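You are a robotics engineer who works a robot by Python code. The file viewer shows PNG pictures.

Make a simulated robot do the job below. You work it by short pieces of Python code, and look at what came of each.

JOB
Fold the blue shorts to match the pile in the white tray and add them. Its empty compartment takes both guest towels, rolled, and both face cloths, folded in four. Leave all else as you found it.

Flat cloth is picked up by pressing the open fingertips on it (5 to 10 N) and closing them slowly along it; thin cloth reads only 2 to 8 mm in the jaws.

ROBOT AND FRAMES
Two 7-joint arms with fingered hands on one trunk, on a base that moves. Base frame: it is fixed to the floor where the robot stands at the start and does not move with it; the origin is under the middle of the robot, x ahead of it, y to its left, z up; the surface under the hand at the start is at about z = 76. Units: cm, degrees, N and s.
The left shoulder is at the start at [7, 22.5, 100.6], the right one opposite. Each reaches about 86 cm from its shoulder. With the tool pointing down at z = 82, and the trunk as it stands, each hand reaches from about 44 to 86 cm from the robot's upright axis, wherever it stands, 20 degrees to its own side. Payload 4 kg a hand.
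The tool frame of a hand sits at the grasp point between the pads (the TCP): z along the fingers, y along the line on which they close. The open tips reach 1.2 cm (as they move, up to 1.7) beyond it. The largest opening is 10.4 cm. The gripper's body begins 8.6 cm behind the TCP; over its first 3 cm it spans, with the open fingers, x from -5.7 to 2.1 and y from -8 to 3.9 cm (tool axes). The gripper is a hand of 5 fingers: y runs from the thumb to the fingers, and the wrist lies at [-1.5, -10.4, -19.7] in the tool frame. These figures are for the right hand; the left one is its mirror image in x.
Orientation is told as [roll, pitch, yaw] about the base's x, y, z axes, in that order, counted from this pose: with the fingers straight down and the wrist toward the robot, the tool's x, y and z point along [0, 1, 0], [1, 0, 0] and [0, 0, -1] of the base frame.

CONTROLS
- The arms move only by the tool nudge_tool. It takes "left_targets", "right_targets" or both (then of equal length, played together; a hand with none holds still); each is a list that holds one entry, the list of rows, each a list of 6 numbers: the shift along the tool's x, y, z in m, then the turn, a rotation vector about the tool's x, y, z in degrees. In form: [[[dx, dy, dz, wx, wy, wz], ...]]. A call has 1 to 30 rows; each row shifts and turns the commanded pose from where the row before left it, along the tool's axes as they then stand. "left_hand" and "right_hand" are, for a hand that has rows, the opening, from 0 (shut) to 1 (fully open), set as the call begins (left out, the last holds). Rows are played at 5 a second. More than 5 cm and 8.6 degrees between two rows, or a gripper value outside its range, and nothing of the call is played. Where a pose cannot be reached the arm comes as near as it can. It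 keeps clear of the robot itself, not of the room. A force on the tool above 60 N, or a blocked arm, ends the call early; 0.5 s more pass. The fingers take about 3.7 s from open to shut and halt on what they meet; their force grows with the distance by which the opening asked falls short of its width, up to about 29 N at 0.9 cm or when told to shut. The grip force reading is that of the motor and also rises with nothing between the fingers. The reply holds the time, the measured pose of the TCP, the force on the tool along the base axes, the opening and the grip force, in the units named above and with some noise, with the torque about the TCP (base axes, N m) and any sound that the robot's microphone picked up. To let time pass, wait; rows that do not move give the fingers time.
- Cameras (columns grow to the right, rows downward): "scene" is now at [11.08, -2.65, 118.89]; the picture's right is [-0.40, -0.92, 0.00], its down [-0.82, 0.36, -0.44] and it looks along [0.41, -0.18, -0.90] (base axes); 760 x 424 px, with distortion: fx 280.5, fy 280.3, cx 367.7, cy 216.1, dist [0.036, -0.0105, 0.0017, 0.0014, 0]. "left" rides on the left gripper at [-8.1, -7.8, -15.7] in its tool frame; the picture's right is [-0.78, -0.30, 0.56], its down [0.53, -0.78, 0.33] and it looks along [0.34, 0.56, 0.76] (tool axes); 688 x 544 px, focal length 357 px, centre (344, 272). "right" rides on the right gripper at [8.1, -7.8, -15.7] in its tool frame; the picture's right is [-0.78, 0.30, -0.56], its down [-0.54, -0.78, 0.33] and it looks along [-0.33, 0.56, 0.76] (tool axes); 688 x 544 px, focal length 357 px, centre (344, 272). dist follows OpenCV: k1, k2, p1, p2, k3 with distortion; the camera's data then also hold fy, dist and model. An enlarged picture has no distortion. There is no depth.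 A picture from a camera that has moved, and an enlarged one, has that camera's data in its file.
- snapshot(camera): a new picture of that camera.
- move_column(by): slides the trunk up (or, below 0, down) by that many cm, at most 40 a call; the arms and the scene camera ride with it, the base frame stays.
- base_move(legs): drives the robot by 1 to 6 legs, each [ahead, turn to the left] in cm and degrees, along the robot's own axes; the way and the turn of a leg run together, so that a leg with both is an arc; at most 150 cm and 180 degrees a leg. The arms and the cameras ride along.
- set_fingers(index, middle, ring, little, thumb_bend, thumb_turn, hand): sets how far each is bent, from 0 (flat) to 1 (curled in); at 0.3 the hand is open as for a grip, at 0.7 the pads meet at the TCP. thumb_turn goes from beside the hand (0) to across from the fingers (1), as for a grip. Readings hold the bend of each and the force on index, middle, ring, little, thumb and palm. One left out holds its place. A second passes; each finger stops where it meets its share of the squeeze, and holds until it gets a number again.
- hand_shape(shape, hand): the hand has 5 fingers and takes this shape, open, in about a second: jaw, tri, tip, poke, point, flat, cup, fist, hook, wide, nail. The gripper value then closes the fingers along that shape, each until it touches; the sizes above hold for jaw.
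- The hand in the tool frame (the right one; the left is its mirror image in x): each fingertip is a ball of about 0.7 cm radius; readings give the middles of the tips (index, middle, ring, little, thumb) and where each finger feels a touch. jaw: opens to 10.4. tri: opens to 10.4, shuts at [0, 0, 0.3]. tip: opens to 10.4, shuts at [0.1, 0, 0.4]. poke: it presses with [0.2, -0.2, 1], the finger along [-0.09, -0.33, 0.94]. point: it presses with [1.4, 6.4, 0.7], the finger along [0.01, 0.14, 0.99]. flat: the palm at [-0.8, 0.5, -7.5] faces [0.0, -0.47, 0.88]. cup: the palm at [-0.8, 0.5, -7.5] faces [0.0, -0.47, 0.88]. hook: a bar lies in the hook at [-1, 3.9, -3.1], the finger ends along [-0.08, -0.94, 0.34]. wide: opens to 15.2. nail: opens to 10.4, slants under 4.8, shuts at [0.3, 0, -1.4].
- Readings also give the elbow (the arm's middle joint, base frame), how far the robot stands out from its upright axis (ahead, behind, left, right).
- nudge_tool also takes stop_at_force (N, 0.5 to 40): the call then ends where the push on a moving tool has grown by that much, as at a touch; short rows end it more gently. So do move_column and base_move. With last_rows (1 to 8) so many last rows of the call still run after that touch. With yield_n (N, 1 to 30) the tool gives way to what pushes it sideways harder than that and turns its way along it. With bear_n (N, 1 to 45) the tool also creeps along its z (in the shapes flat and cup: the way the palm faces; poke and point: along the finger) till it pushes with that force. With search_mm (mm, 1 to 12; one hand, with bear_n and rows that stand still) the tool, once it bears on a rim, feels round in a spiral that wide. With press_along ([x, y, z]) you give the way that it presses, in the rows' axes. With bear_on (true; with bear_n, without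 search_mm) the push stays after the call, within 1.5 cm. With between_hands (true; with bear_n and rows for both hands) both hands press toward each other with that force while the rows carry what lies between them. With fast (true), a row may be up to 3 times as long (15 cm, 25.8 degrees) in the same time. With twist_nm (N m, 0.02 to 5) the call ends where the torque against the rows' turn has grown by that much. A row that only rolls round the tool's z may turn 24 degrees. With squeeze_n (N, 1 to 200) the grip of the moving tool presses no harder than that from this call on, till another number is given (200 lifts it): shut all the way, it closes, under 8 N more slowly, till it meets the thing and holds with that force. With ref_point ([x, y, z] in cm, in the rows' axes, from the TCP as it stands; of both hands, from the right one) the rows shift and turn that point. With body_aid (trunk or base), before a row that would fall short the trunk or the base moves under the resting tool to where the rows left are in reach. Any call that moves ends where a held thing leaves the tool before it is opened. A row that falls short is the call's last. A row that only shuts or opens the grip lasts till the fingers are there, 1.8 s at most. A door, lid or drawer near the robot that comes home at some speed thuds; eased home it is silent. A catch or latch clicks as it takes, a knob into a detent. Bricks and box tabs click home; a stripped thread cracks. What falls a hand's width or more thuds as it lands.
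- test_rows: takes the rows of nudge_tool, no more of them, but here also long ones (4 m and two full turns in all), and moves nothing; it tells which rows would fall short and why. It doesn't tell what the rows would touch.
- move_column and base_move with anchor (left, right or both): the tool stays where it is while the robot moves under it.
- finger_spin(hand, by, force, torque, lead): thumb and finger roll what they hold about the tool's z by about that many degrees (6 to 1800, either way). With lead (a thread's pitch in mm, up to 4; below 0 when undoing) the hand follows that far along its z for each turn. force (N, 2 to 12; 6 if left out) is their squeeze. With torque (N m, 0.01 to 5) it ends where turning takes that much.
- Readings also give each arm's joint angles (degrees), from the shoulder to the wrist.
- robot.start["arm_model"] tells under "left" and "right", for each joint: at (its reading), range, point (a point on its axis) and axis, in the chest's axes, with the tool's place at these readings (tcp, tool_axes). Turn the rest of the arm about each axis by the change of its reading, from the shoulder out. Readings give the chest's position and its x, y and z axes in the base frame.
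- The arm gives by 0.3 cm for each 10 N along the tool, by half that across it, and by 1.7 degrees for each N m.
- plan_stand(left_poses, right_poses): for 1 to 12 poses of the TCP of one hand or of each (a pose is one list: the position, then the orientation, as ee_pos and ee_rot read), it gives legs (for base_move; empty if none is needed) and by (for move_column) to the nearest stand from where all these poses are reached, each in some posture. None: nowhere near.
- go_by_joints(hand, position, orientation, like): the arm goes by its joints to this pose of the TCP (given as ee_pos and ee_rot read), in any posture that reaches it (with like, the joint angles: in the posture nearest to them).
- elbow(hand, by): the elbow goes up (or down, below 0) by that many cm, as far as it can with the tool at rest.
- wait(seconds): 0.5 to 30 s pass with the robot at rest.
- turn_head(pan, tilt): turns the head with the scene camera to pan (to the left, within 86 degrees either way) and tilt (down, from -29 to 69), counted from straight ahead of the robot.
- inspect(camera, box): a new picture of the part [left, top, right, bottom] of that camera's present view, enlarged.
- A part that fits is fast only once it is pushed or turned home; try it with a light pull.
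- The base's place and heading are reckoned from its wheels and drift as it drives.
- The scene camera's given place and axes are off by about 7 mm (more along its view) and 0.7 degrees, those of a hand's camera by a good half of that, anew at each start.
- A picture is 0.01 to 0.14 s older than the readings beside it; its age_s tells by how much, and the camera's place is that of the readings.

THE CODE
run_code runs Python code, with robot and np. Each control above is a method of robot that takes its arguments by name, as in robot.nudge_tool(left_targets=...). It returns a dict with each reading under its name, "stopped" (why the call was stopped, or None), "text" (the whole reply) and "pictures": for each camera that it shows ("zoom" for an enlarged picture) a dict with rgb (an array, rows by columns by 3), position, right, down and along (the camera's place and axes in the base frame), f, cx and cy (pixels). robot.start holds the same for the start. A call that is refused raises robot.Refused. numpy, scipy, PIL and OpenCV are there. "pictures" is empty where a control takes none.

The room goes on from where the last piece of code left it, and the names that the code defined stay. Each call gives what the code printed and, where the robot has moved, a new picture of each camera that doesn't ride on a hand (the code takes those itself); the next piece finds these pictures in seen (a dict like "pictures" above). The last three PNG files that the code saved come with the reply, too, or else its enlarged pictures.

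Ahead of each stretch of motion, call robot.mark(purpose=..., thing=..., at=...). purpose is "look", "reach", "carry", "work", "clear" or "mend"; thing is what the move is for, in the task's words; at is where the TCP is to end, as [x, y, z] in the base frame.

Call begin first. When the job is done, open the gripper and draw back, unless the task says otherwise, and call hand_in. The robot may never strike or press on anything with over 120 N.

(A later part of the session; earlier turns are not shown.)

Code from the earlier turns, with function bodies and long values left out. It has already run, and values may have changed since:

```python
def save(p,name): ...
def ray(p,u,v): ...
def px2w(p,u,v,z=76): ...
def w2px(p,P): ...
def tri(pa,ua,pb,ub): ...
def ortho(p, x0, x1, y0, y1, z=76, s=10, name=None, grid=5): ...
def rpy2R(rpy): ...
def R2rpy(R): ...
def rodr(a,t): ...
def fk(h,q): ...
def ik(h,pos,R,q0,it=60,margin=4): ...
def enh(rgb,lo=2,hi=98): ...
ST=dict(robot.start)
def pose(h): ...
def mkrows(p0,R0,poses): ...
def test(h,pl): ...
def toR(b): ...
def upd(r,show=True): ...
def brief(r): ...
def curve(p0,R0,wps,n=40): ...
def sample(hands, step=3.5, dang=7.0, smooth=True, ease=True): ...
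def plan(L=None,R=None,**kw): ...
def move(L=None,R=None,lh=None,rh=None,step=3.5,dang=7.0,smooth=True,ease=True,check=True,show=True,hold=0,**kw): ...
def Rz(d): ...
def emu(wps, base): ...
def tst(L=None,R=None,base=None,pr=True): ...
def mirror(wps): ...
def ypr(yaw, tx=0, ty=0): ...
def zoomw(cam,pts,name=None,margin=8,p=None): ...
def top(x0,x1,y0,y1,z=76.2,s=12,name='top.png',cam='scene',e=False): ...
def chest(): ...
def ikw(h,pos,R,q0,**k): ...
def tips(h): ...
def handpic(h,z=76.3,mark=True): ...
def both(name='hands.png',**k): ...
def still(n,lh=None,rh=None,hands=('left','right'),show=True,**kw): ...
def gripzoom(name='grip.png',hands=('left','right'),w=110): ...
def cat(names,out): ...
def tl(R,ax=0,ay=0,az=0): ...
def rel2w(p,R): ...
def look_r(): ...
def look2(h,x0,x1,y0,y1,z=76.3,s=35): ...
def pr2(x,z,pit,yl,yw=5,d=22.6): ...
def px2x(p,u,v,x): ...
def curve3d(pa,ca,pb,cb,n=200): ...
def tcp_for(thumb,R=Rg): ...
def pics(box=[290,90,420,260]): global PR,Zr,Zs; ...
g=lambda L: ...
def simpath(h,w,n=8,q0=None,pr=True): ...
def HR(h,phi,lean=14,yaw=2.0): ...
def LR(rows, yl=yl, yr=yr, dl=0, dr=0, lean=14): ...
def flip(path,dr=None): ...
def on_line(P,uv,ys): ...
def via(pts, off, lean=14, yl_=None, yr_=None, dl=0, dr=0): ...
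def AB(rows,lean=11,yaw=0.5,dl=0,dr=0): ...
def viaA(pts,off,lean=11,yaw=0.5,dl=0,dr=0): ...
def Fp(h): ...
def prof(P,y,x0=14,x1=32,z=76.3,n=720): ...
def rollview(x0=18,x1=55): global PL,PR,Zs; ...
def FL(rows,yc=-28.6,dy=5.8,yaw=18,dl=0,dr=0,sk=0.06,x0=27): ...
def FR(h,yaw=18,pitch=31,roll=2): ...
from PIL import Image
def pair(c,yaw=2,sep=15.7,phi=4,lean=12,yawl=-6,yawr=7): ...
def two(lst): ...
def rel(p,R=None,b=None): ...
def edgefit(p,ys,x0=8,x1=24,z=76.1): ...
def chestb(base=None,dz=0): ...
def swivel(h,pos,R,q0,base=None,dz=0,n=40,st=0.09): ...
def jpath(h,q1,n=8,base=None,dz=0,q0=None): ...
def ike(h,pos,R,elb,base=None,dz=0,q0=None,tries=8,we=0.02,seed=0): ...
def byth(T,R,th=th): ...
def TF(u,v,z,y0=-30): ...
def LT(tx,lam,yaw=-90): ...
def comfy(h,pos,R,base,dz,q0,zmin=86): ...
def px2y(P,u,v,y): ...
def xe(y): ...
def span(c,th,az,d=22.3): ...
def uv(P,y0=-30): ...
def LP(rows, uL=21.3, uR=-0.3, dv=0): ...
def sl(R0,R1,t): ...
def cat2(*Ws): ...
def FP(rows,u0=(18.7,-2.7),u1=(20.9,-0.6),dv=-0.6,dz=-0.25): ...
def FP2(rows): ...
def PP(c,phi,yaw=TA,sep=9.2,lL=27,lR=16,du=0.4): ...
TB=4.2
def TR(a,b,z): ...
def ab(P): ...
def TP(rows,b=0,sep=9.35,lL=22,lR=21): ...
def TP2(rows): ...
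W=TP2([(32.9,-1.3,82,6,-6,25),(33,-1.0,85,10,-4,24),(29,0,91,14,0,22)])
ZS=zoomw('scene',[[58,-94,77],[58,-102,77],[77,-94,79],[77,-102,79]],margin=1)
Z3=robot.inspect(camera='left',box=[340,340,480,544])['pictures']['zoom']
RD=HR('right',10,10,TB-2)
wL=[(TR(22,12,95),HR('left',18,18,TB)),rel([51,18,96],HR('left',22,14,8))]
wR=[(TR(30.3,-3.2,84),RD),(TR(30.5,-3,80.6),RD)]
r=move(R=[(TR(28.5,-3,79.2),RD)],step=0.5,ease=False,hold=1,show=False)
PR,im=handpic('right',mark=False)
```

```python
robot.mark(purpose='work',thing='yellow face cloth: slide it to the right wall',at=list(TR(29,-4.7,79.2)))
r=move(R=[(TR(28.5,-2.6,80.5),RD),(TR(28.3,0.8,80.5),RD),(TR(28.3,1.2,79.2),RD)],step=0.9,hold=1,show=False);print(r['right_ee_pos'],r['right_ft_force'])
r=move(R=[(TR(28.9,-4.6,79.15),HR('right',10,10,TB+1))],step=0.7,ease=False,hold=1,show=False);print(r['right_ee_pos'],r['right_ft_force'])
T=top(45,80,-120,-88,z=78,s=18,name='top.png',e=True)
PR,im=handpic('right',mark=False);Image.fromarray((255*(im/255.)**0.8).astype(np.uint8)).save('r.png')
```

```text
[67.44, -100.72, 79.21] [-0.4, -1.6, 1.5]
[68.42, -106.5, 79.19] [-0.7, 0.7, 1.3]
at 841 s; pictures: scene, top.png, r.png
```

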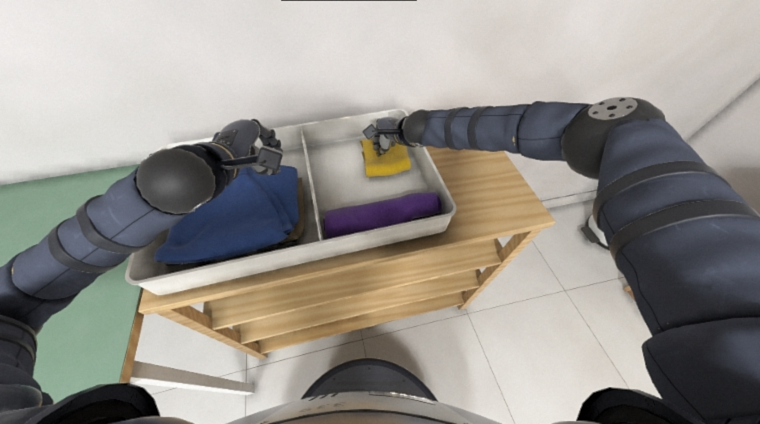

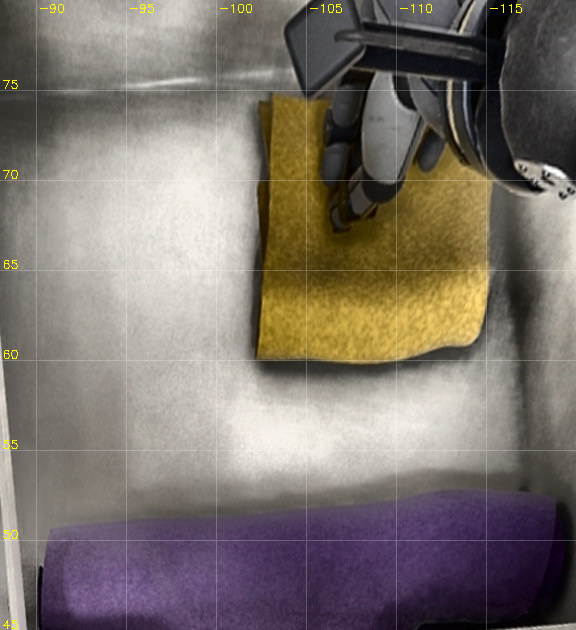

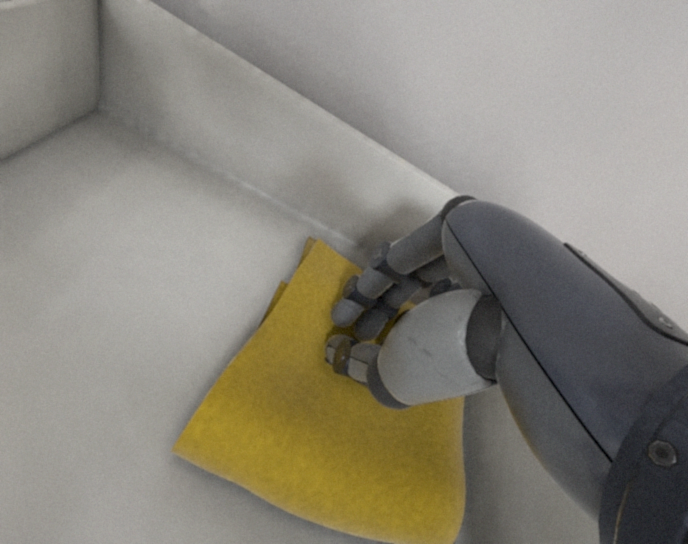

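```python
robot.mark(purpose='clear',thing='yellow face cloth (folded in four)',at=list(rel([52,-20,97])))
wR=[(TR(28.5,-4.4,86),HR('right',12,12,TB)),(TR(20,-8,94),HR('right',14,22,0)),rel([52,-20,97],HR('right',12,35,-5))]
simpath('right',wR)
r=move(R=wR,rh=0.42,step=3,show=False);print(r['right_joint angles'],r['left_joint angles'],r['left_elbow'])
T=top(34,80,-122,-86,z=78,s=16,name='top.png',e=True)
robot.mark(purpose='reach',thing='teal face cloth',at=[50,25,92])
r=upd(robot.base_move(legs=[[0,-60],[-83,-10],[3,58],[16,13]]))
upd(robot.turn_head(pan=48,tilt=42),False)
if not r['stopped']:
    ZB=top(38,74,16,58,z=78,s=20,name='a.png',e=False);save(ZB,'z.png');print(ZB['position'],ST['left_elbow'])
```

```text
[  91.5   18.8 -116.5   70.8   54.3  -25.7   74.6] 0.01 elbow [  31.5 -130.   114.6]
[  97.4   40.7 -110.6   99.2   46.   -30.3   85.5] 0.0 elbow [  24.1 -140.2  117.3]
[  97.5   75.7 -108.4  127.1   41.3  -30.8   93. ] 0.0 elbow [   6.4 -149.   115.3]
[96.4, 75.8, -107.6, 127.5, 40.1, -31.0, 93.5] [33.8, 50.6, -38.4, 137.4, 17.9, -80.4, 69.5] [25.3, -49.5, 97.5]
t 855.9 stopped: None base [-4.91, -19.17, -6.7] chest z 114.8
  L [47.25, -7.8, 96.09] [-14.0, -21.8, 1.0] F [-0.5, -2.3, 4.1] open 2.18 grip 0.0 [0.0, 0.0, 0.0, 0.2, 0.0, 0.0]
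  R [43.51, -45.5, 96.98] [34.8, -12.3, -11.9] F [1.0, -0.5, -0.1] open 4.16 grip 0.0 [0.0, 0.0, 0.1, 0.0, 0.1, 0.0]
  > stops so far: 2
[  6.4  -14.04 136.09] [20.8, 25.0, 97.4]
at 857 s; pictures: scene, top.png, a.png, z.png
```

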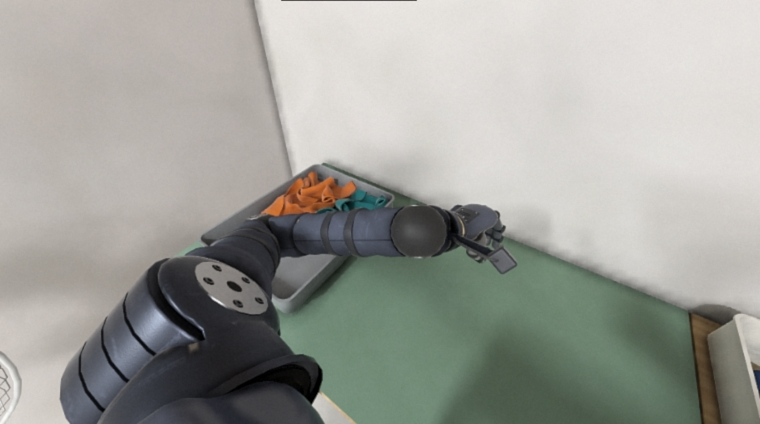

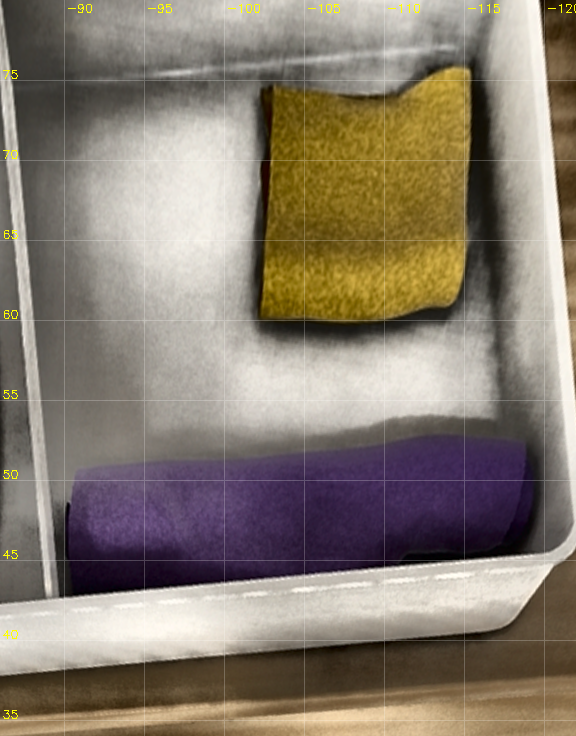

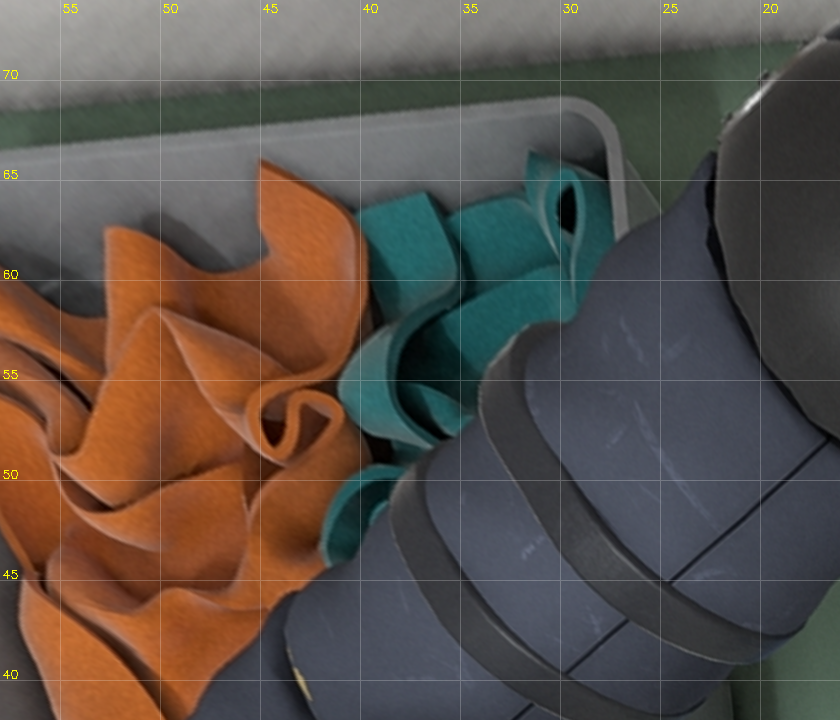

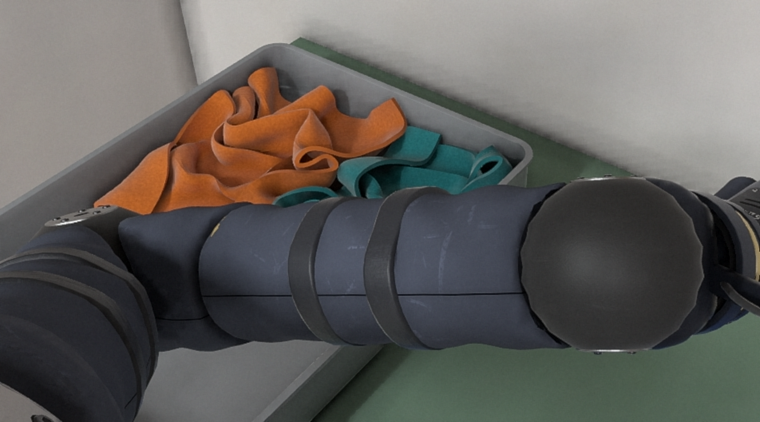

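```python
Rl=HR('left',28,8,15)
wL=[([52,10,95],HR('left',26,10,8)),([52,29,91],Rl)]
simpath('left',wL)
r=move(L=wL,lh=0.45,show=False);print(r['left_joint angles'],r['left_elbow'])
PL,im=handpic('left',mark=False);Image.fromarray((255*(im/255.)**0.7).astype(np.uint8)).save('l.png')
ZB2=zoomw('scene',[[40,22,77],[40,45,77],[68,22,82],[68,45,82]],margin=2);Image.fromarray(enh(ZB2['rgb'])).save('z.png')
ZL=zoomw('left',[[42,22,77],[42,42,77],[67,22,80],[67,42,80]],margin=2);Image.fromarray(enh(ZL['rgb'])).save('l2.png')
```

```text
[ 13.7  81.2 -24.  127.6  19.3 -50.9  80.4] 0.0 elbow [ 11.5  34.  109.5]
[ 14.1 102.5 -47.  108.5 -14.3 -24.8 127.4] 0.01 elbow [  8.3  34.5 120.7]
[16.6, 102.2, -49.0, 108.5, -13.0, -24.3, 125.7] [8.1, 34.5, 120.4]
at 860 s; pictures: scene, l.png, z.png, l2.png
```

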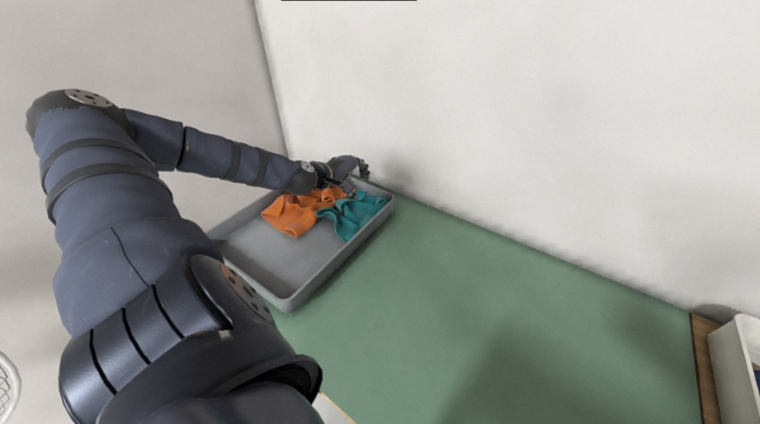

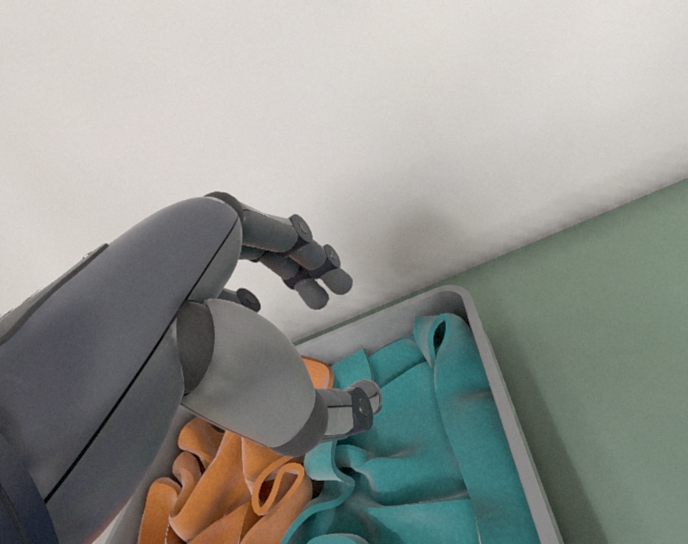

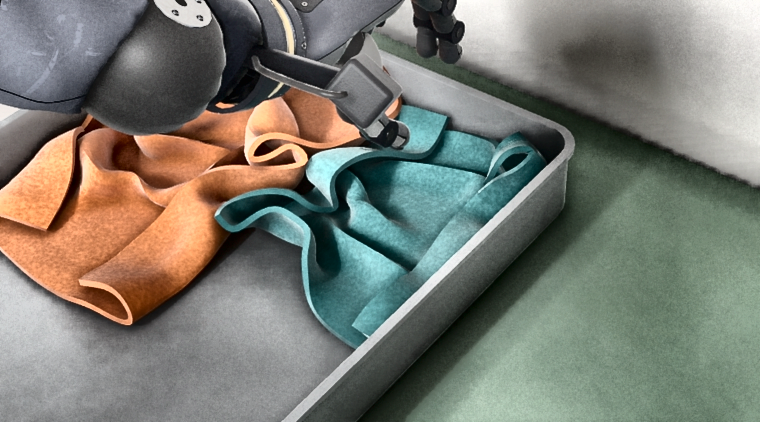

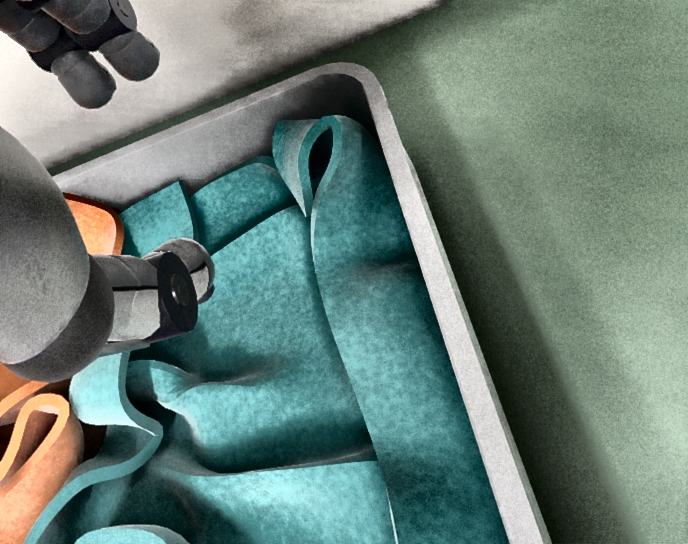

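```python
Z1=robot.inspect(camera='scene',box=[325,215,375,250])['pictures']['zoom'];Image.fromarray(enh(Z1['rgb'])).save('z.png')
Z2=robot.inspect(camera='scene',box=[345,182,400,215])['pictures']['zoom'];Image.fromarray(enh(Z2['rgb'])).save('z2.png')
Z3=robot.inspect(camera='left',box=[310,300,480,434])['pictures']['zoom'];Image.fromarray(enh(Z3['rgb'])).save('l.png')
print(tri(ZB2,(446,117),ZL,(181,180)),px2w(ZB2,352,325,77.5),px2w(ZB2,352,325,79),px2w(ZB2,355,350,82.7),px2w(ZB2,565,150,82.7),tri(ZB2,(570,140),ZL,(362,70)))
```

```text
(array([67.42088305, 39.49781326, 74.96423291]), np.float64(0.20612573881412538)) [44.39824807 27.34658352 77.5       ] [43.42476606 26.28680768 79.        ] [39.73462435 22.18018991 82.7       ] [62.03955093 24.17049063 82.7       ] (array([64.1026914 , 25.22916225, 81.81122621]), np.float64(0.03590420198643118))
at 860 s; pictures: z.png, z2.png, l.png
```

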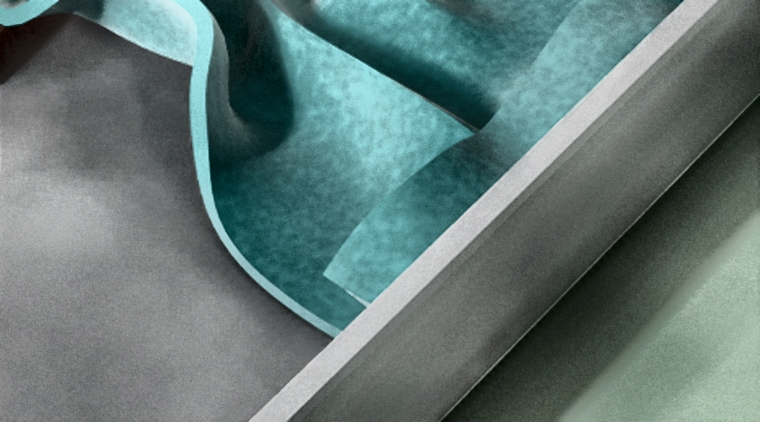

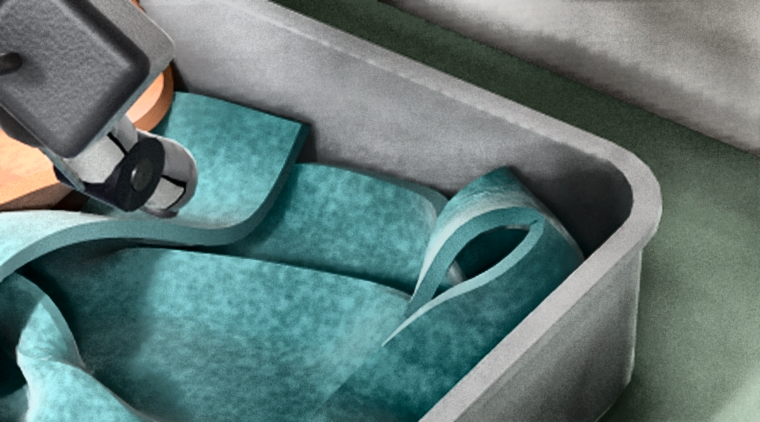

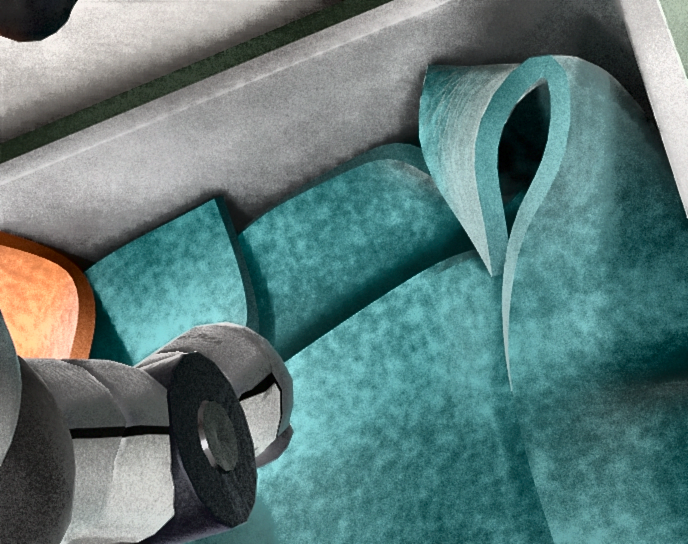

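```python
Rl=HR('left',35,5,-35)
for el in ([8,22,88],[5,30,100]):
    s=ike('left',[42.5,30,86],Rl,el,q0=[0,30,10,110,40,-70,20],tries=4);print(el,s[:2])
    jpath('left',s[0][0],n=5)
    print(ike('left',[45.5,27,78.5],Rl,el,q0=s[0][0],tries=1))
```

```text
[8, 22, 88] [(array([ -0.,  34.,  55.,  80.,  91., -91., -67.]), array([ 8., 22., 88.]), np.float64(0.0))]
tcp [52. 29. 91.] elbow [  8.  35. 120.] wrist [ 33.  28. 103.]
tcp [58. 31. 95.] elbow [ 11.  35. 113.] wrist [ 39.  26. 106.]
tcp [58. 33. 95.] elbow [ 12.  33. 106.] wrist [ 42.  27. 108.]
tcp [55. 33. 91.] elbow [ 12.  31. 100.] wrist [ 41.  32. 109.]
tcp [49. 31. 88.] elbow [10. 27. 93.] wrist [ 37.  38. 105.]
tcp [43. 30. 86.] elbow [ 8. 22. 88.] wrist [28. 44. 96.]
[(array([ -2.,  33.,  42.,  73.,  97., -79., -77.]), array([ 7., 21., 88.]), np.float64(0.0))]
[5, 30, 100] [(array([-31.,  56.,  38.,  80., 133., -61., -80.]), array([ 0., 31., 99.]), np.float64(0.005)), (array([ 120.,  108., -142.,   80.,   -9.,   51.,   77.]), array([  1.,  35., 109.]), np.float64(0.023))]
tcp [52. 29. 91.] elbow [  8.  35. 120.] wrist [ 33.  28. 103.]
tcp [54. 31. 88.] elbow [ 10.  35. 116.] wrist [ 37.  27. 103.]
tcp [52. 31. 84.] elbow [ 10.  34. 111.] wrist [ 39.  28. 102.]
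tcp [49. 29. 81.] elbow [  8.  34. 106.] wrist [ 39.  32. 101.]
tcp [45. 27. 81.] elbow [  5.  33. 102.] wrist [36. 37. 99.]
tcp [43. 30. 87.] elbow [ 0. 31. 99.] wrist [28. 44. 96.]
[(array([-23.,  61.,  12.,  73., 149., -51., -97.]), array([ 4., 32., 99.]), np.float64(0.001))]
at 860 s; pictures: none, as the robot has not moved
```

```python
robot.mark(purpose='reach',thing='teal face cloth, corner',at=[45.8,26.5,78.5])
try:
    r=robot.go_by_joints(hand='left',position=[42.5,30,86],orientation=[float(a) for a in R2rpy(Rl)],like=[0.,34.,55.,80.,91.,-91.,-67.]);upd(r);print(r['left_joint angles'],r['left_elbow'])
except robot.Refused as e: print('refused',e)
PL,im=handpic('left',z=77.3);Image.fromarray((255*(im/255.)**0.7).astype(np.uint8)).save('l.png')
ZL=zoomw('left',[[40,22,77],[40,33,77],[51,22,80],[51,33,79]],margin=2);Image.fromarray(enh(ZL['rgb'])).save('l2.png')
```

```text
t 864.7 stopped: None base [-4.91, -19.17, -6.7] chest z 114.78
  L [42.54, 30.02, 86.05] [-5.1, -35.0, -35.1] F [0.0, -2.2, 3.0] open 4.69 grip 0.0 [0.0, 0.0, 0.0, 0.0, 0.1, 0.0]
  R [43.59, -45.46, 96.96] [34.8, -12.3, -11.9] F [-0.5, -0.2, 1.7] open 4.16 grip 0.1 [0.0, 0.1, 0.0, 0.0, 0.1, 0.1]
  > stops so far: 2
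[-0.4, 34.4, 54.6, 79.8, 92.0, -91.1, -67.5] [7.8, 21.9, 88.5]
at 865 s; pictures: scene, l.png, l2.png
```

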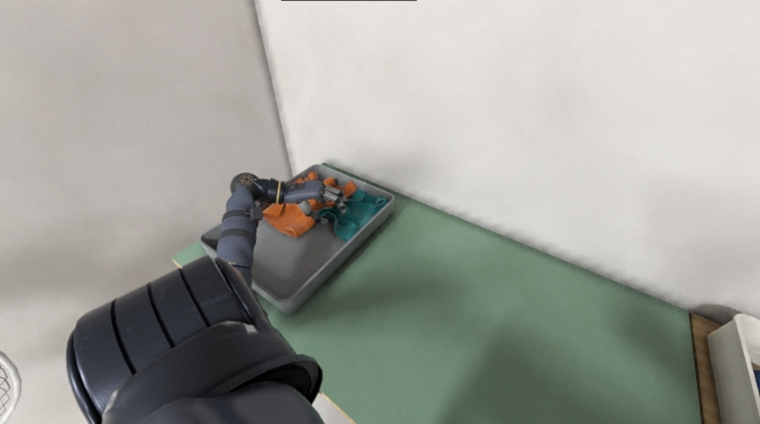

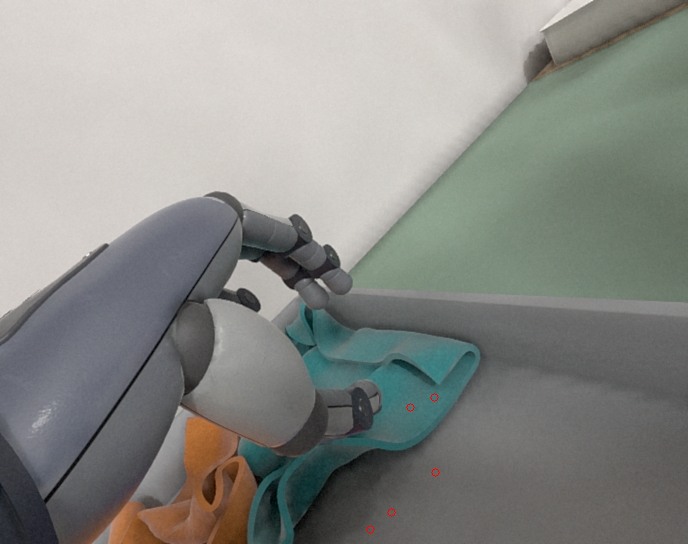

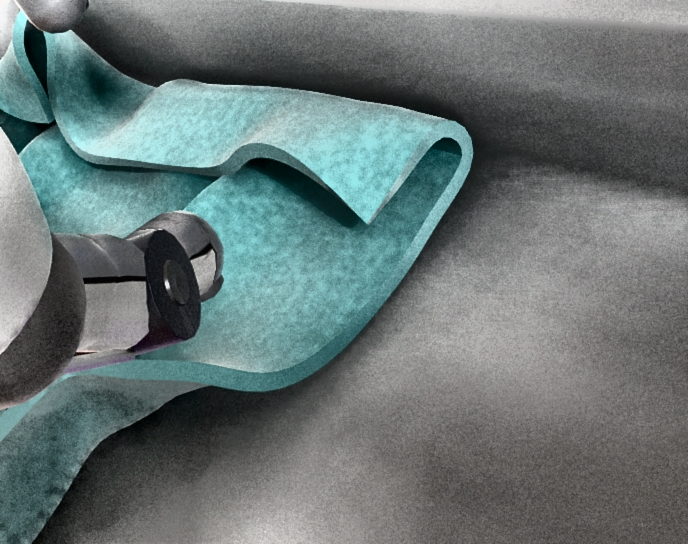

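```python
print('corner',tri(Z1,(323,274),ZL,(369,222)),'ridge',tri(Z1,(478,132),ZL,(250,150)))
print('hem',curve3d(Z1,[(345,243),(380,203),(420,170)],ZL,[(369,220),(335,188),(300,162),(270,146),(245,146)]).round(1))
print('near hem',curve3d(Z1,[(345,287),(368,303)],ZL,[(369,220),(395,185),(420,152),(445,128),(462,126)]).round(1))
print('base hem',curve3d(Z1,[(215,225),(250,272),(300,310),(338,335)],ZL,[(250,385),(300,370),(350,325),(400,265),(440,205),(468,160)]).round(1))
print('fold',px2w(ZL,470,150,77.6),'wall rim',px2w(PL,520,296,82.7),px2w(PL,400,291,82.7))
```

```text
corner (array([43.89867036, 26.88882569, 78.07293014]), np.float64(0.16568761577749352)) ridge (array([49.20471759, 26.75902348, 78.71916509]), np.float64(0.48774098888490125))
hem [[44.6 26.8 78.8  0. ]
 [45.8 26.7 79.3  0. ]
 [47.1 26.7 79.4  0. ]]
near hem [[44.3 26.6 77.6  0. ]
 [44.2 25.7 77.8  0. ]]
base hem [[44.4 31.2 76.6  0. ]
 [44.  29.6 76.3  0. ]
 [44.  27.9 76.1  0. ]
 [44.1 26.7 76.   0. ]]
fold [43.11828191 23.62143188 77.6       ] wall rim [38.39105682 22.36532616 82.7       ] [47.98330773 23.42875823 82.7       ]
at 865 s; pictures: none, as the robot has not moved
```

```python
print(px2w(ZL,369,222,77.1))
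Rl=HR('left',37,6,-52)
wL=[byth([45.0,29.8,80.0],Rl)]
simpath('left',wL+[byth([46,26.4,78.0],Rl)])
r=move(L=wL,lh=0.33,step=1.5,show=False);print(r['stopped'],r['left_elbow'],r['left_opening'],tips('left').round(1))
ZL2=robot.inspect(camera='left',box=[290,250,500,416])['pictures']['zoom'];Image.fromarray(enh(ZL2['rgb'])).save('z.png')
```

```text
[44.81617282 26.50024788 77.1       ]
[  15.5   42.3   38.7   50.3   93.9 -101.5  -87.3] 0.0 elbow [14.9 24.2 92.5]
[ 14.   37.6  37.7  55.2  92.9 -98.1 -86.4] 0.0 elbow [14.6 22.2 90.5]
None [14.9, 24.1, 92.4] 3.38 [[46.6 26.2 83. ]
 [48.2 27.1 82.9]
 [46.2 33.2 85.6]
 [46.9 34.3 85.9]
 [44.9 29.9 80. ]]
at 866 s; pictures: scene, z.png
```

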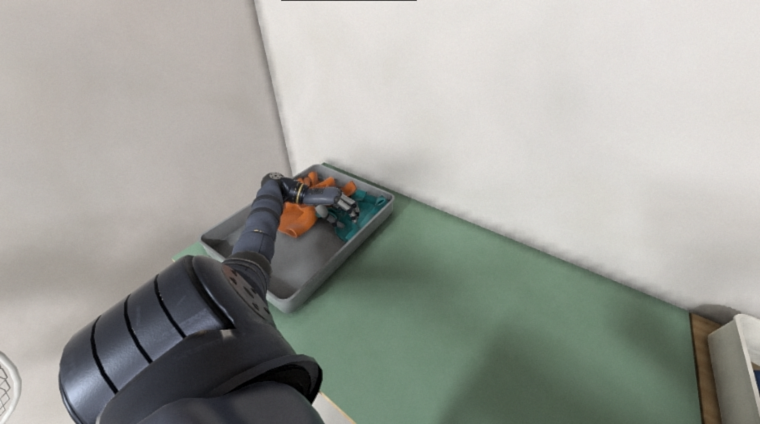

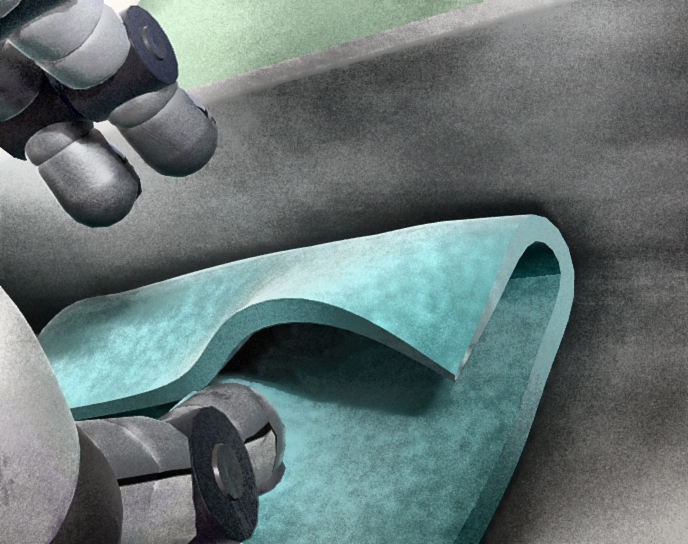

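```python
print('corner',tri(ZL2,(455,378),ZL,(369,222)),'fold top',tri(ZL2,(535,216),ZL,(450,120)))
print('hem underside',curve3d(ZL2,[(420,365),(380,345),(335,328),(295,323),(255,332)],ZL,[(369,224),(335,194),(300,171),(275,160),(255,157),(238,165)]).round(1))
print('base hem',curve3d(ZL2,[(460,540),(495,460),(530,370),(556,300)],ZL,[(300,352),(345,310),(385,258),(425,205),(455,165)]).round(1))
print('ridge',tri(ZL2,(232,377),ZL,(225,176)))
```

```text
corner (array([43.68124054, 26.92346072, 78.15081044]), np.float64(0.02541161255079266)) fold top (array([43.4653152 , 23.44074239, 78.47673769]), np.float64(0.05500251988620505))
hem underside [[44.3 26.9 78.3  0. ]
 [44.9 26.9 78.8  0. ]
 [45.6 26.9 79.2  0. ]
 [46.4 27.  79.4  0. ]
 [47.5 27.1 79.3  0. ]]
base hem [[40.3 31.1 80.4  0.3]
 [40.6 29.7 80.   0.1]
 [39.7 29.1 80.9  0. ]
 [41.1 26.6 79.6  0. ]]
ridge (array([47.4654249 , 28.16049643, 79.42520366]), np.float64(0.4672306251274378))
at 866 s; pictures: none, as the robot has not moved
```

```python
Rl=HR('left',41,6,-43);th2=np.array([0,-1.95,0.33])
wL=[byth([44.9,28.7,78.3],Rl,th2),byth([45.2,27.5,77.95],Rl,th2),byth([45.3,26.6,77.95],Rl,th2)]
r=move(L=wL,lh=0.23,step=0.6,show=False,stop_at_force=7);print(r['stopped'],r['left_ft_force'],r['left_opening'],r['left_finger forces'],tips('left').round(1))
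ZL3=robot.inspect(camera='left',box=[270,250,480,416])['pictures']['zoom'];Image.fromarray(enh(ZL3['rgb'])).save('z.png')
```

```text
None [-2.0, 1.7, 2.8] 2.23 [4.0, 0.0, 0.0, 0.0, 0.0, 0.1] [[46.7 24.5 80.5]
 [48.  25.5 80.4]
 [45.4 31.  83.1]
 [45.9 32.1 83.4]
 [45.2 26.9 78. ]]
at 869 s; pictures: scene, z.png
```

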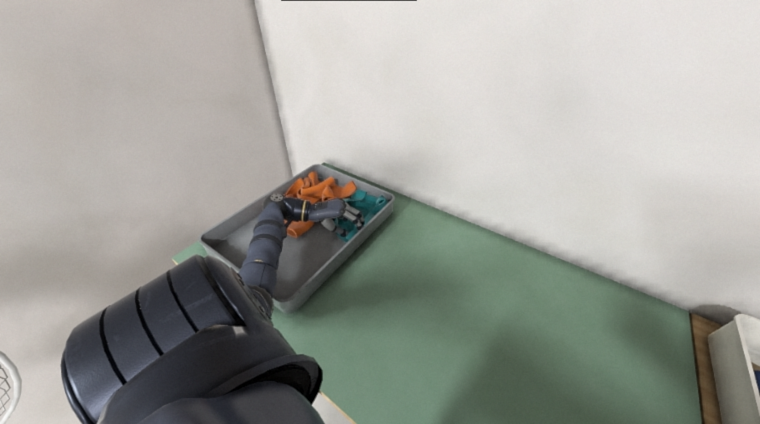

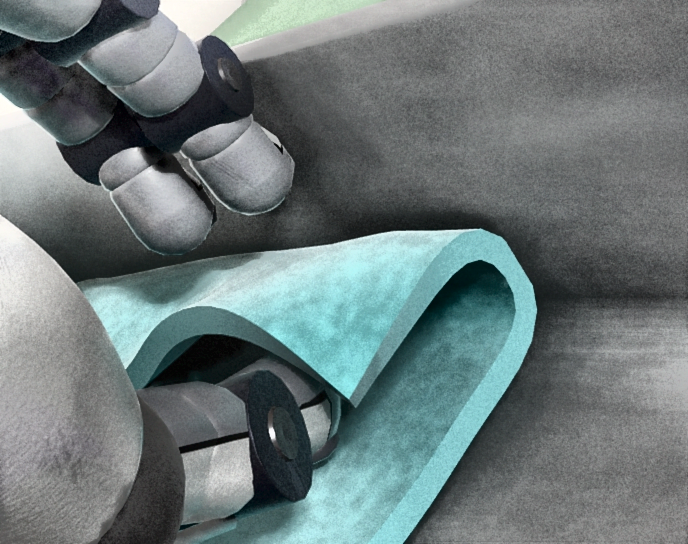

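```python
Rl=HR('left',41,10,-26)
wL=[byth([45.6,25.6,78.7],Rl,np.array([0,-0.85,0.33]))]
r=move(L=wL,lh=0.0,squeeze_n=11,step=0.3,dang=4.5,ease=False,hold=4,show=False);print(r['stopped'],r['left_ft_force'],r['left_opening'],r['left_finger_force'],r['left_finger forces'],tips('left').round(1))
ZL3=robot.inspect(camera='left',box=[270,250,480,416])['pictures']['zoom'];Image.fromarray(enh(ZL3['rgb'])).save('z.png')
```

```text
None [-2.3, -2.8, 1.6] 0.0 4.7 [0.1, 0.0, 0.0, 0.1, 0.0, 0.0] [[45.8 24.3 80. ]
 [47.1 25.6 79.8]
 [43.6 30.3 84. ]
 [44.  31.4 84.1]
 [45.6 25.3 79. ]]
at 871 s; hardest press of base, trunk or arm so far: 41 N; pictures: scene, z.png
```

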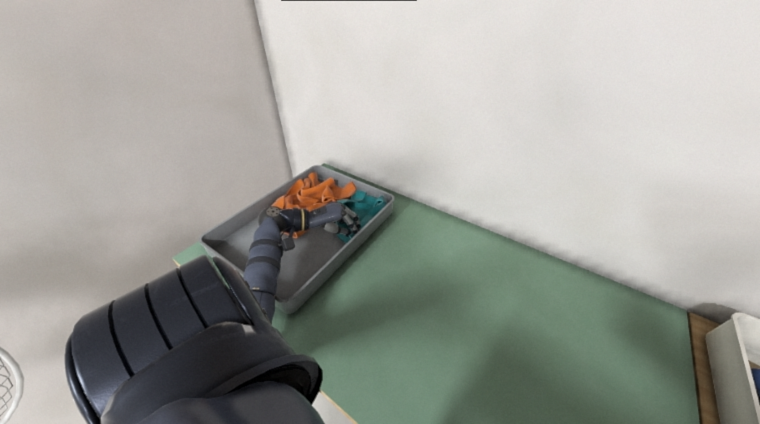

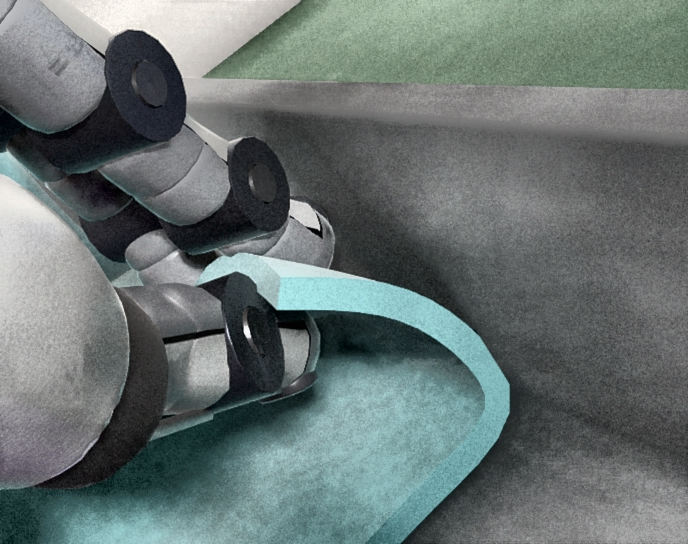

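```python
c,C=chest();P=fk('left',np.radians(ST['left_joint angles']))[2]@C.T+c
print(ST['left_joint angles'],ST['left_elbow'],P.round(1).tolist());print(ST['text'][-700:])
ZS=zoomw('scene',[[12,18,76],[12,58,76],[68,18,83],[68,58,83],[40,40,95]],margin=4,name='z.png')
```

```text
[1.4, 24.0, 51.0, 77.7, 90.9, -80.8, -73.4] [8.2, 16.7, 85.3] [[3.3, -5.1, 114.9], [4.1, 1.8, 114.9], [4.8, 5.8, 105.9], [8.0, 16.4, 85.5], [14.8, 23.9, 84.9], [29.6, 38.6, 87.7], [34.1, 35.6, 86.6]]
, 0.0, 0.0, 0.1]
right_fingertips: [[0.64, 2.93, 0.49], [-1.05, 2.85, 0.41], [-2.75, 2.99, 0.01], [-4.29, 3.04, -1.25], [0.11, -2.95, 0.34]]
right_joint angles: [96.1, 75.8, -107.4, 127.4, 40.2, -30.9, 93.4]
right_elbow: [4.8, -75.0, 115.3]
left joints allow a turn about the tool's z of: [110.0, -290.0]
the left forearm leant on something, up to 44 N
trunk travel left (down, up): [-64.3, 29.7]
robot x, y, heading: [-4.92, -19.17, -6.7]
stands out: [57.0, 27.0, 68.0, 62.0]
chest position: [-5.59, -19.66, 114.8]
chest axes: [[0.9923, -0.1235, 0.0017], [0.1235, 0.9923, 0.0039], [-0.0022, -0.0036, 1.0]]
head pan, tilt: [48.0, 42.0]
hardest press of base, trunk or arm so far: 41 N
stops so far: 2
at 871 s; hardest press of base, trunk or arm so far: 41 N; pictures: z.png
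```

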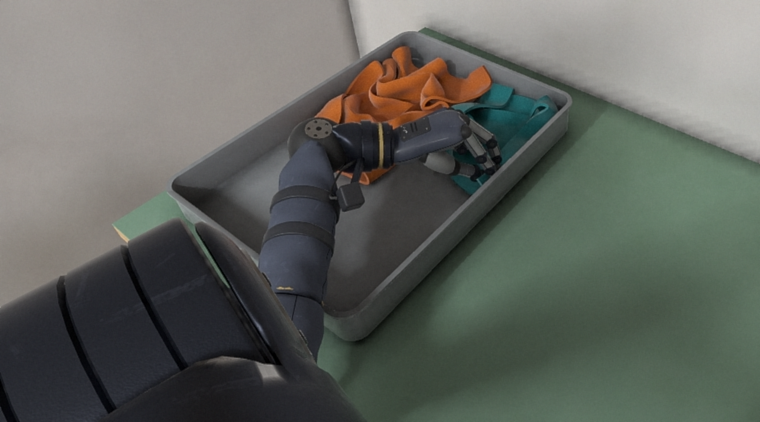

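```python
robot.mark(purpose='carry',thing='teal face cloth',at=[56,-16,119])
r=upd(robot.move_column(by=14));print(r['left_joint angles'],r['left_elbow'])
PL,im=handpic('left',mark=False);Image.fromarray((255*(im/255.)**0.7).astype(np.uint8)).save('l.png')
RA=HR('left',30,0,-17+20)
for wL in ([([49,24,103],HR('left',38,8,-15)),([55,12,110],HR('left',36,5,-5)),([57,-6,115],HR('left',32,0,0)),([57,-20,118],RA)],):
    simpath('left',wL)
```

```text
t 872.8 stopped: None base [-4.91, -19.17, -6.7] chest z 128.8
  L [46.01, 25.3, 93.35] [-10.0, -41.0, -26.2] F [1.4, -2.6, 3.2] open 0.0 grip 8.2 [0.0, 0.0, 0.0, 0.1, 0.0, 0.0]
  R [43.61, -45.46, 110.86] [34.8, -12.2, -11.9] F [1.4, -0.2, -0.4] open 4.16 grip 0.2 [0.0, 0.0, 0.0, 0.1, 0.0, 0.0]
  > the left forearm leant on something, up to 44 N
  > hardest press of base, trunk or arm so far: 43 N
  > stops so far: 2
[1.5, 23.6, 51.1, 77.3, 90.7, -81.0, -73.4] [8.2, 16.5, 99.2]
[  1.7  22.7  48.7 100.3  76.  -70.8 -46.3] 0.0 elbow [ 8.3 15.9 99. ]
[ 12.7  14.1  28.4 119.9  36.1 -68.5 -14.7] 0.0 elbow [14.1 10.  98.2]
[ 26.9  -4.5  -2.3 123.  -11.6 -81.1   3. ] 0.0 elbow [ 20.6  -2.5 100.4]
[ 34.9 -18.9 -18.4 109.9 -34.7 -85.1  14.8] 0.0 elbow [ 22.1 -11.4 104.4]
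at 873 s; hardest press of base, trunk or arm so far: 43 N; pictures: scene, l.png
```

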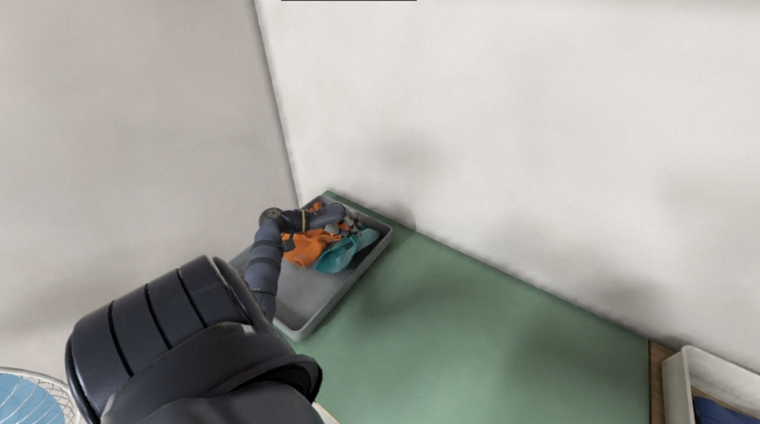

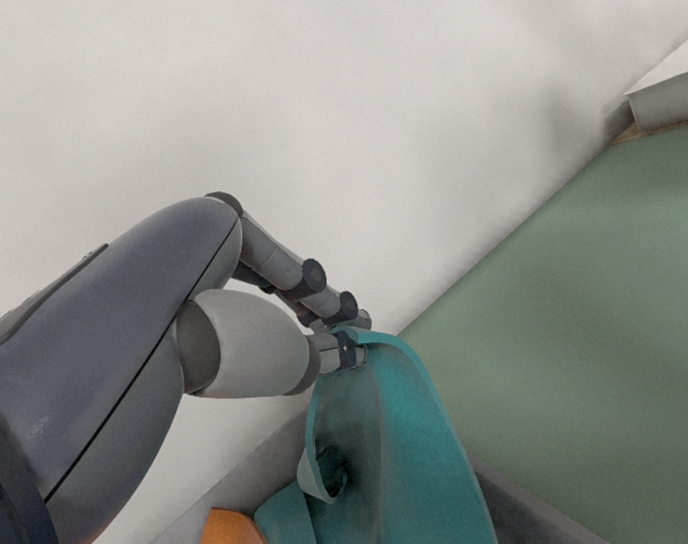

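```python
wL=[([48,25,108],HR('left',40,8,-18)),([53,19,118],HR('left',38,5,-10)),([59,2,120],HR('left',34,0,-5))]
q=simpath('left',wL)
s=ike('left',*rel([66,8.6,120],HR('left',30,0,8)),rel([38,33,120]),q0=[70,25,-55,95,15,-90,65],tries=1);print(s);jpath('left',s[0][0],n=4,q0=q)
wR=[rel([54,-17,108],Rz(-25)@ypr(0,52,-4)),rel([55,-10,103],Rz(-45)@ypr(0,68,0))]
simpath('right',wR);tst(L=wL,R=wR)
```

```text
[  2.7  27.7  51.1 101.3  81.1 -75.1 -43.2] 0.0 elbow [  9.   18.5 100.4]
[ 13.9  33.   36.1 115.6  57.3 -72.8 -12.8] 0.0 elbow [ 14.7  20.  102.9]
[ 3.340e+01  2.250e+01  1.000e-01  1.204e+02  1.600e+01 -8.150e+01
  1.220e+01] 0.0 elbow [ 24.2  12.5 104.4]
[(array([ 71.,  24., -61., 103.,  12., -91.,  64.]), array([ 35.,  10., 120.]), np.float64(0.001))]
tcp [ 59.   2. 120.] elbow [ 24.  12. 104.] wrist [ 40.   5. 131.]
tcp [ 60.  -6. 121.] elbow [ 28.  12. 108.] wrist [ 41.  -2. 132.]
tcp [ 60. -13. 121.] elbow [ 31.  11. 111.] wrist [ 42.  -8. 133.]
tcp [ 60. -17. 121.] elbow [ 33.  11. 115.] wrist [ 42. -13. 133.]
tcp [ 61. -18. 120.] elbow [ 35.  10. 120.] wrist [ 43. -17. 132.]
[ 76.9  67.4 -96.9 126.2  11.3 -40.8 138.8] 0.0 elbow [  9.2 -73.7 125.3]
[ 52.8  46.3 -88.  121.4 -19.2 -69.4 168. ] 0.0 elbow [ 15.3 -67.2 114.2]
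Traceback (most recent call last):
  File "code289", line 6, in <module>
    simpath('right',wR);tst(L=wL,R=wR)
                        ~~~^^^^^^^^^^^
  File "code11", line 70, in tst
    t=robot.test_rows(**a)
Refused: give rows for one hand, or as many for the one as for the other
at 873 s; hardest press of base, trunk or arm so far: 43 N; pictures: none, as the robot has not moved
```

```python
r=move(L=wL,R=[rel([54,-17,106],Rz(-25)@ypr(0,52,-4))],step=3.2,show=False);print(r['stopped'],r['left_joint angles'],r['left_finger_force'],r['right_joint angles'])
tg=rel([66,8.6,119],HR('left',30,0,8))
r=robot.go_by_joints(hand='left',position=[float(a) for a in tg[0]],orientation=[float(a) for a in R2rpy(tg[1])],like=[71.,24.,-61.,103.,12.,-91.,64.]);upd(r,False);print(r['left_joint angles'],r['left_finger_force'])
r=upd(robot.base_move(legs=[[-2,13],[-22,0],[-4,-32]]))
upd(robot.turn_head(pan=4,tilt=42),False)
```

```text
Traceback (most recent call last):
  File "code290", line 2, in <module>
    r=move(L=wL,R=[rel([54,-17,106],Rz(-25)@ypr(0,52,-4))],step=3.2,show=False);print(r['stopped'],r['left_joint angles'],r['left_finger_force'],r['right_joint angles'])
  File "code11", line 44, in move
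    rows=plan(L,R,step=step,dang=dang,smooth=smooth,ease=ease)
  File "code11", line 42, in plan
    return sample(hands,**kw)
  File "code11", line 23, in sample
    seg[i]=max(seg[i],np.linalg.norm(P[i+1]-P[i])/step,np.degrees(Rot.from_matrix(Rs[i].T@Rs[i+1]).magnitude())/dang,1e-3)
                                     ~^^^^^
IndexError: index 2 is out of bounds for axis 0 with size 2
at 873 s; hardest press of base, trunk or arm so far: 43 N; pictures: none, as the robot has not moved
```

```python
p=robot.snapshot(camera='scene')['pictures']['scene']
k=edgefit(p,range(-46,10,4),x0=8,x1=22)
c=pose('left')[0]
ZS=zoomw('scene',[c+[0,12,0],c+[0,-12,0],c+[0,14,-40],c+[0,-14,-40],c+[-12,0,-36]],margin=2);Image.fromarray(enh(ZS['rgb'])).save('z.png')
PR,im=handpic('right',mark=False);Image.fromarray((255*(im/255.)**0.8).astype(np.uint8)).save('r.png')
Z=top(8,50,-60,-10,z=76.1,s=12)
```

```text
[[-6.0, 20.25], [-2.0, 16.75], [2.0, 14.3], [6.0, 14.0]]
[-0.53  16.325]
at 873 s; hardest press of base, trunk or arm so far: 43 N; pictures: z.png, r.png, top.png
```

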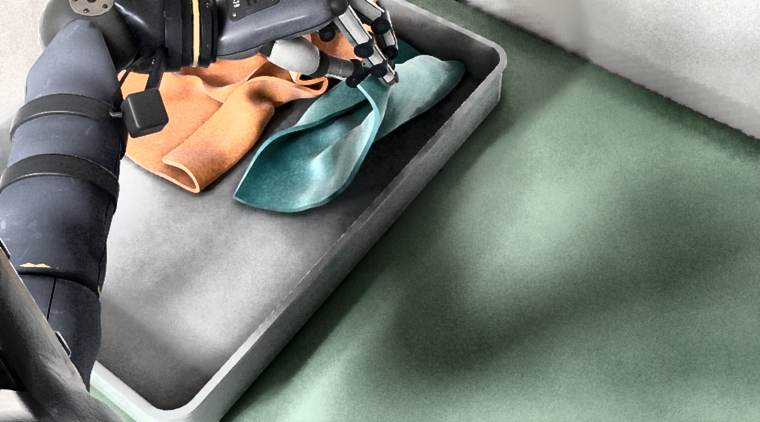

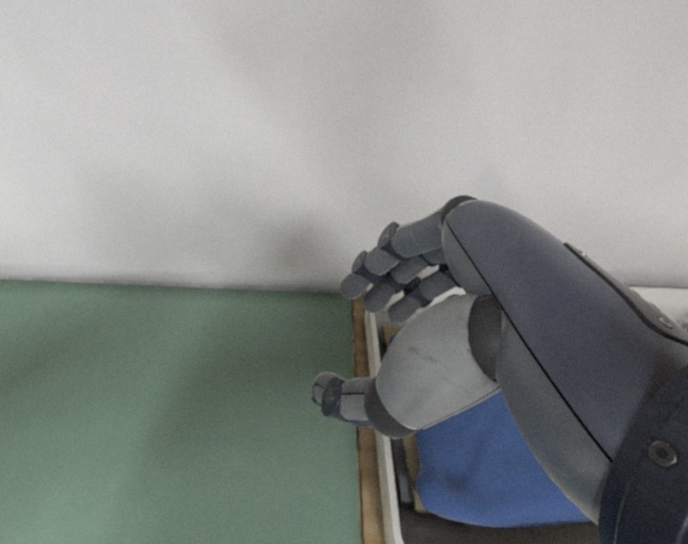

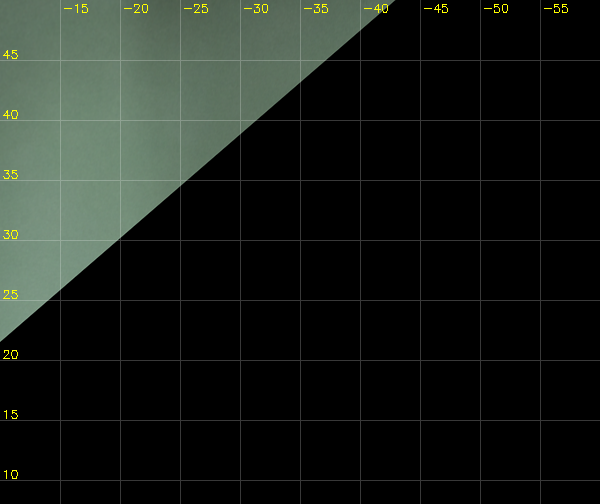

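```python
p0,R0=pose('right');p1,R1=rel([54,-17,106],Rz(-25)@ypr(0,52,-4))
wR=[(p0+(p1-p0)*t,sl(R0,R1,t)) for t in (0.33,0.66,1)]
r=move(L=wL,R=wR,step=3.2,show=False);print(r['stopped'],r['left_joint angles'],r['left_finger_force'],r['right_joint angles'])
tg=rel([66,8.6,119],HR('left',30,0,8))
r=robot.go_by_joints(hand='left',position=[float(a) for a in tg[0]],orientation=[float(a) for a in R2rpy(tg[1])],like=[71.,24.,-61.,103.,12.,-91.,64.]);upd(r,False);print(r['left_joint angles'],r['left_finger_force'])
r=upd(robot.base_move(legs=[[-2,13],[-22,0],[-4,-32]]))
upd(robot.turn_head(pan=4,tilt=42),False)
```

```text
None [33.3, 23.6, -0.4, 120.8, 16.6, -81.0, 13.4] 10.7 [72.1, 66.8, -95.1, 124.6, 7.5, -39.7, 139.9]
[82.0, 28.5, -76.4, 103.0, 19.3, -86.7, 76.6] 10.9
t 884.6 stopped: None base [-32.76, -21.2, -26.2] chest z 128.75
  L [30.72, -42.1, 119.05] [-0.1, -30.0, -17.8] F [-1.9, -1.4, 1.6] open 0.0 grip 11.4 [0.0, 0.0, 0.0, 0.1, 0.1, 0.0]
  R [8.71, -59.96, 106.09] [52.2, -4.0, -51.0] F [0.9, 0.1, 1.3] open 4.16 grip 0.0 [0.0, 0.0, 0.0, 0.0, 0.0, 0.0]
  > hardest press of base, trunk or arm so far: 43 N
  > stops so far: 2
at 887 s; hardest press of base, trunk or arm so far: 43 N; pictures: scene
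```

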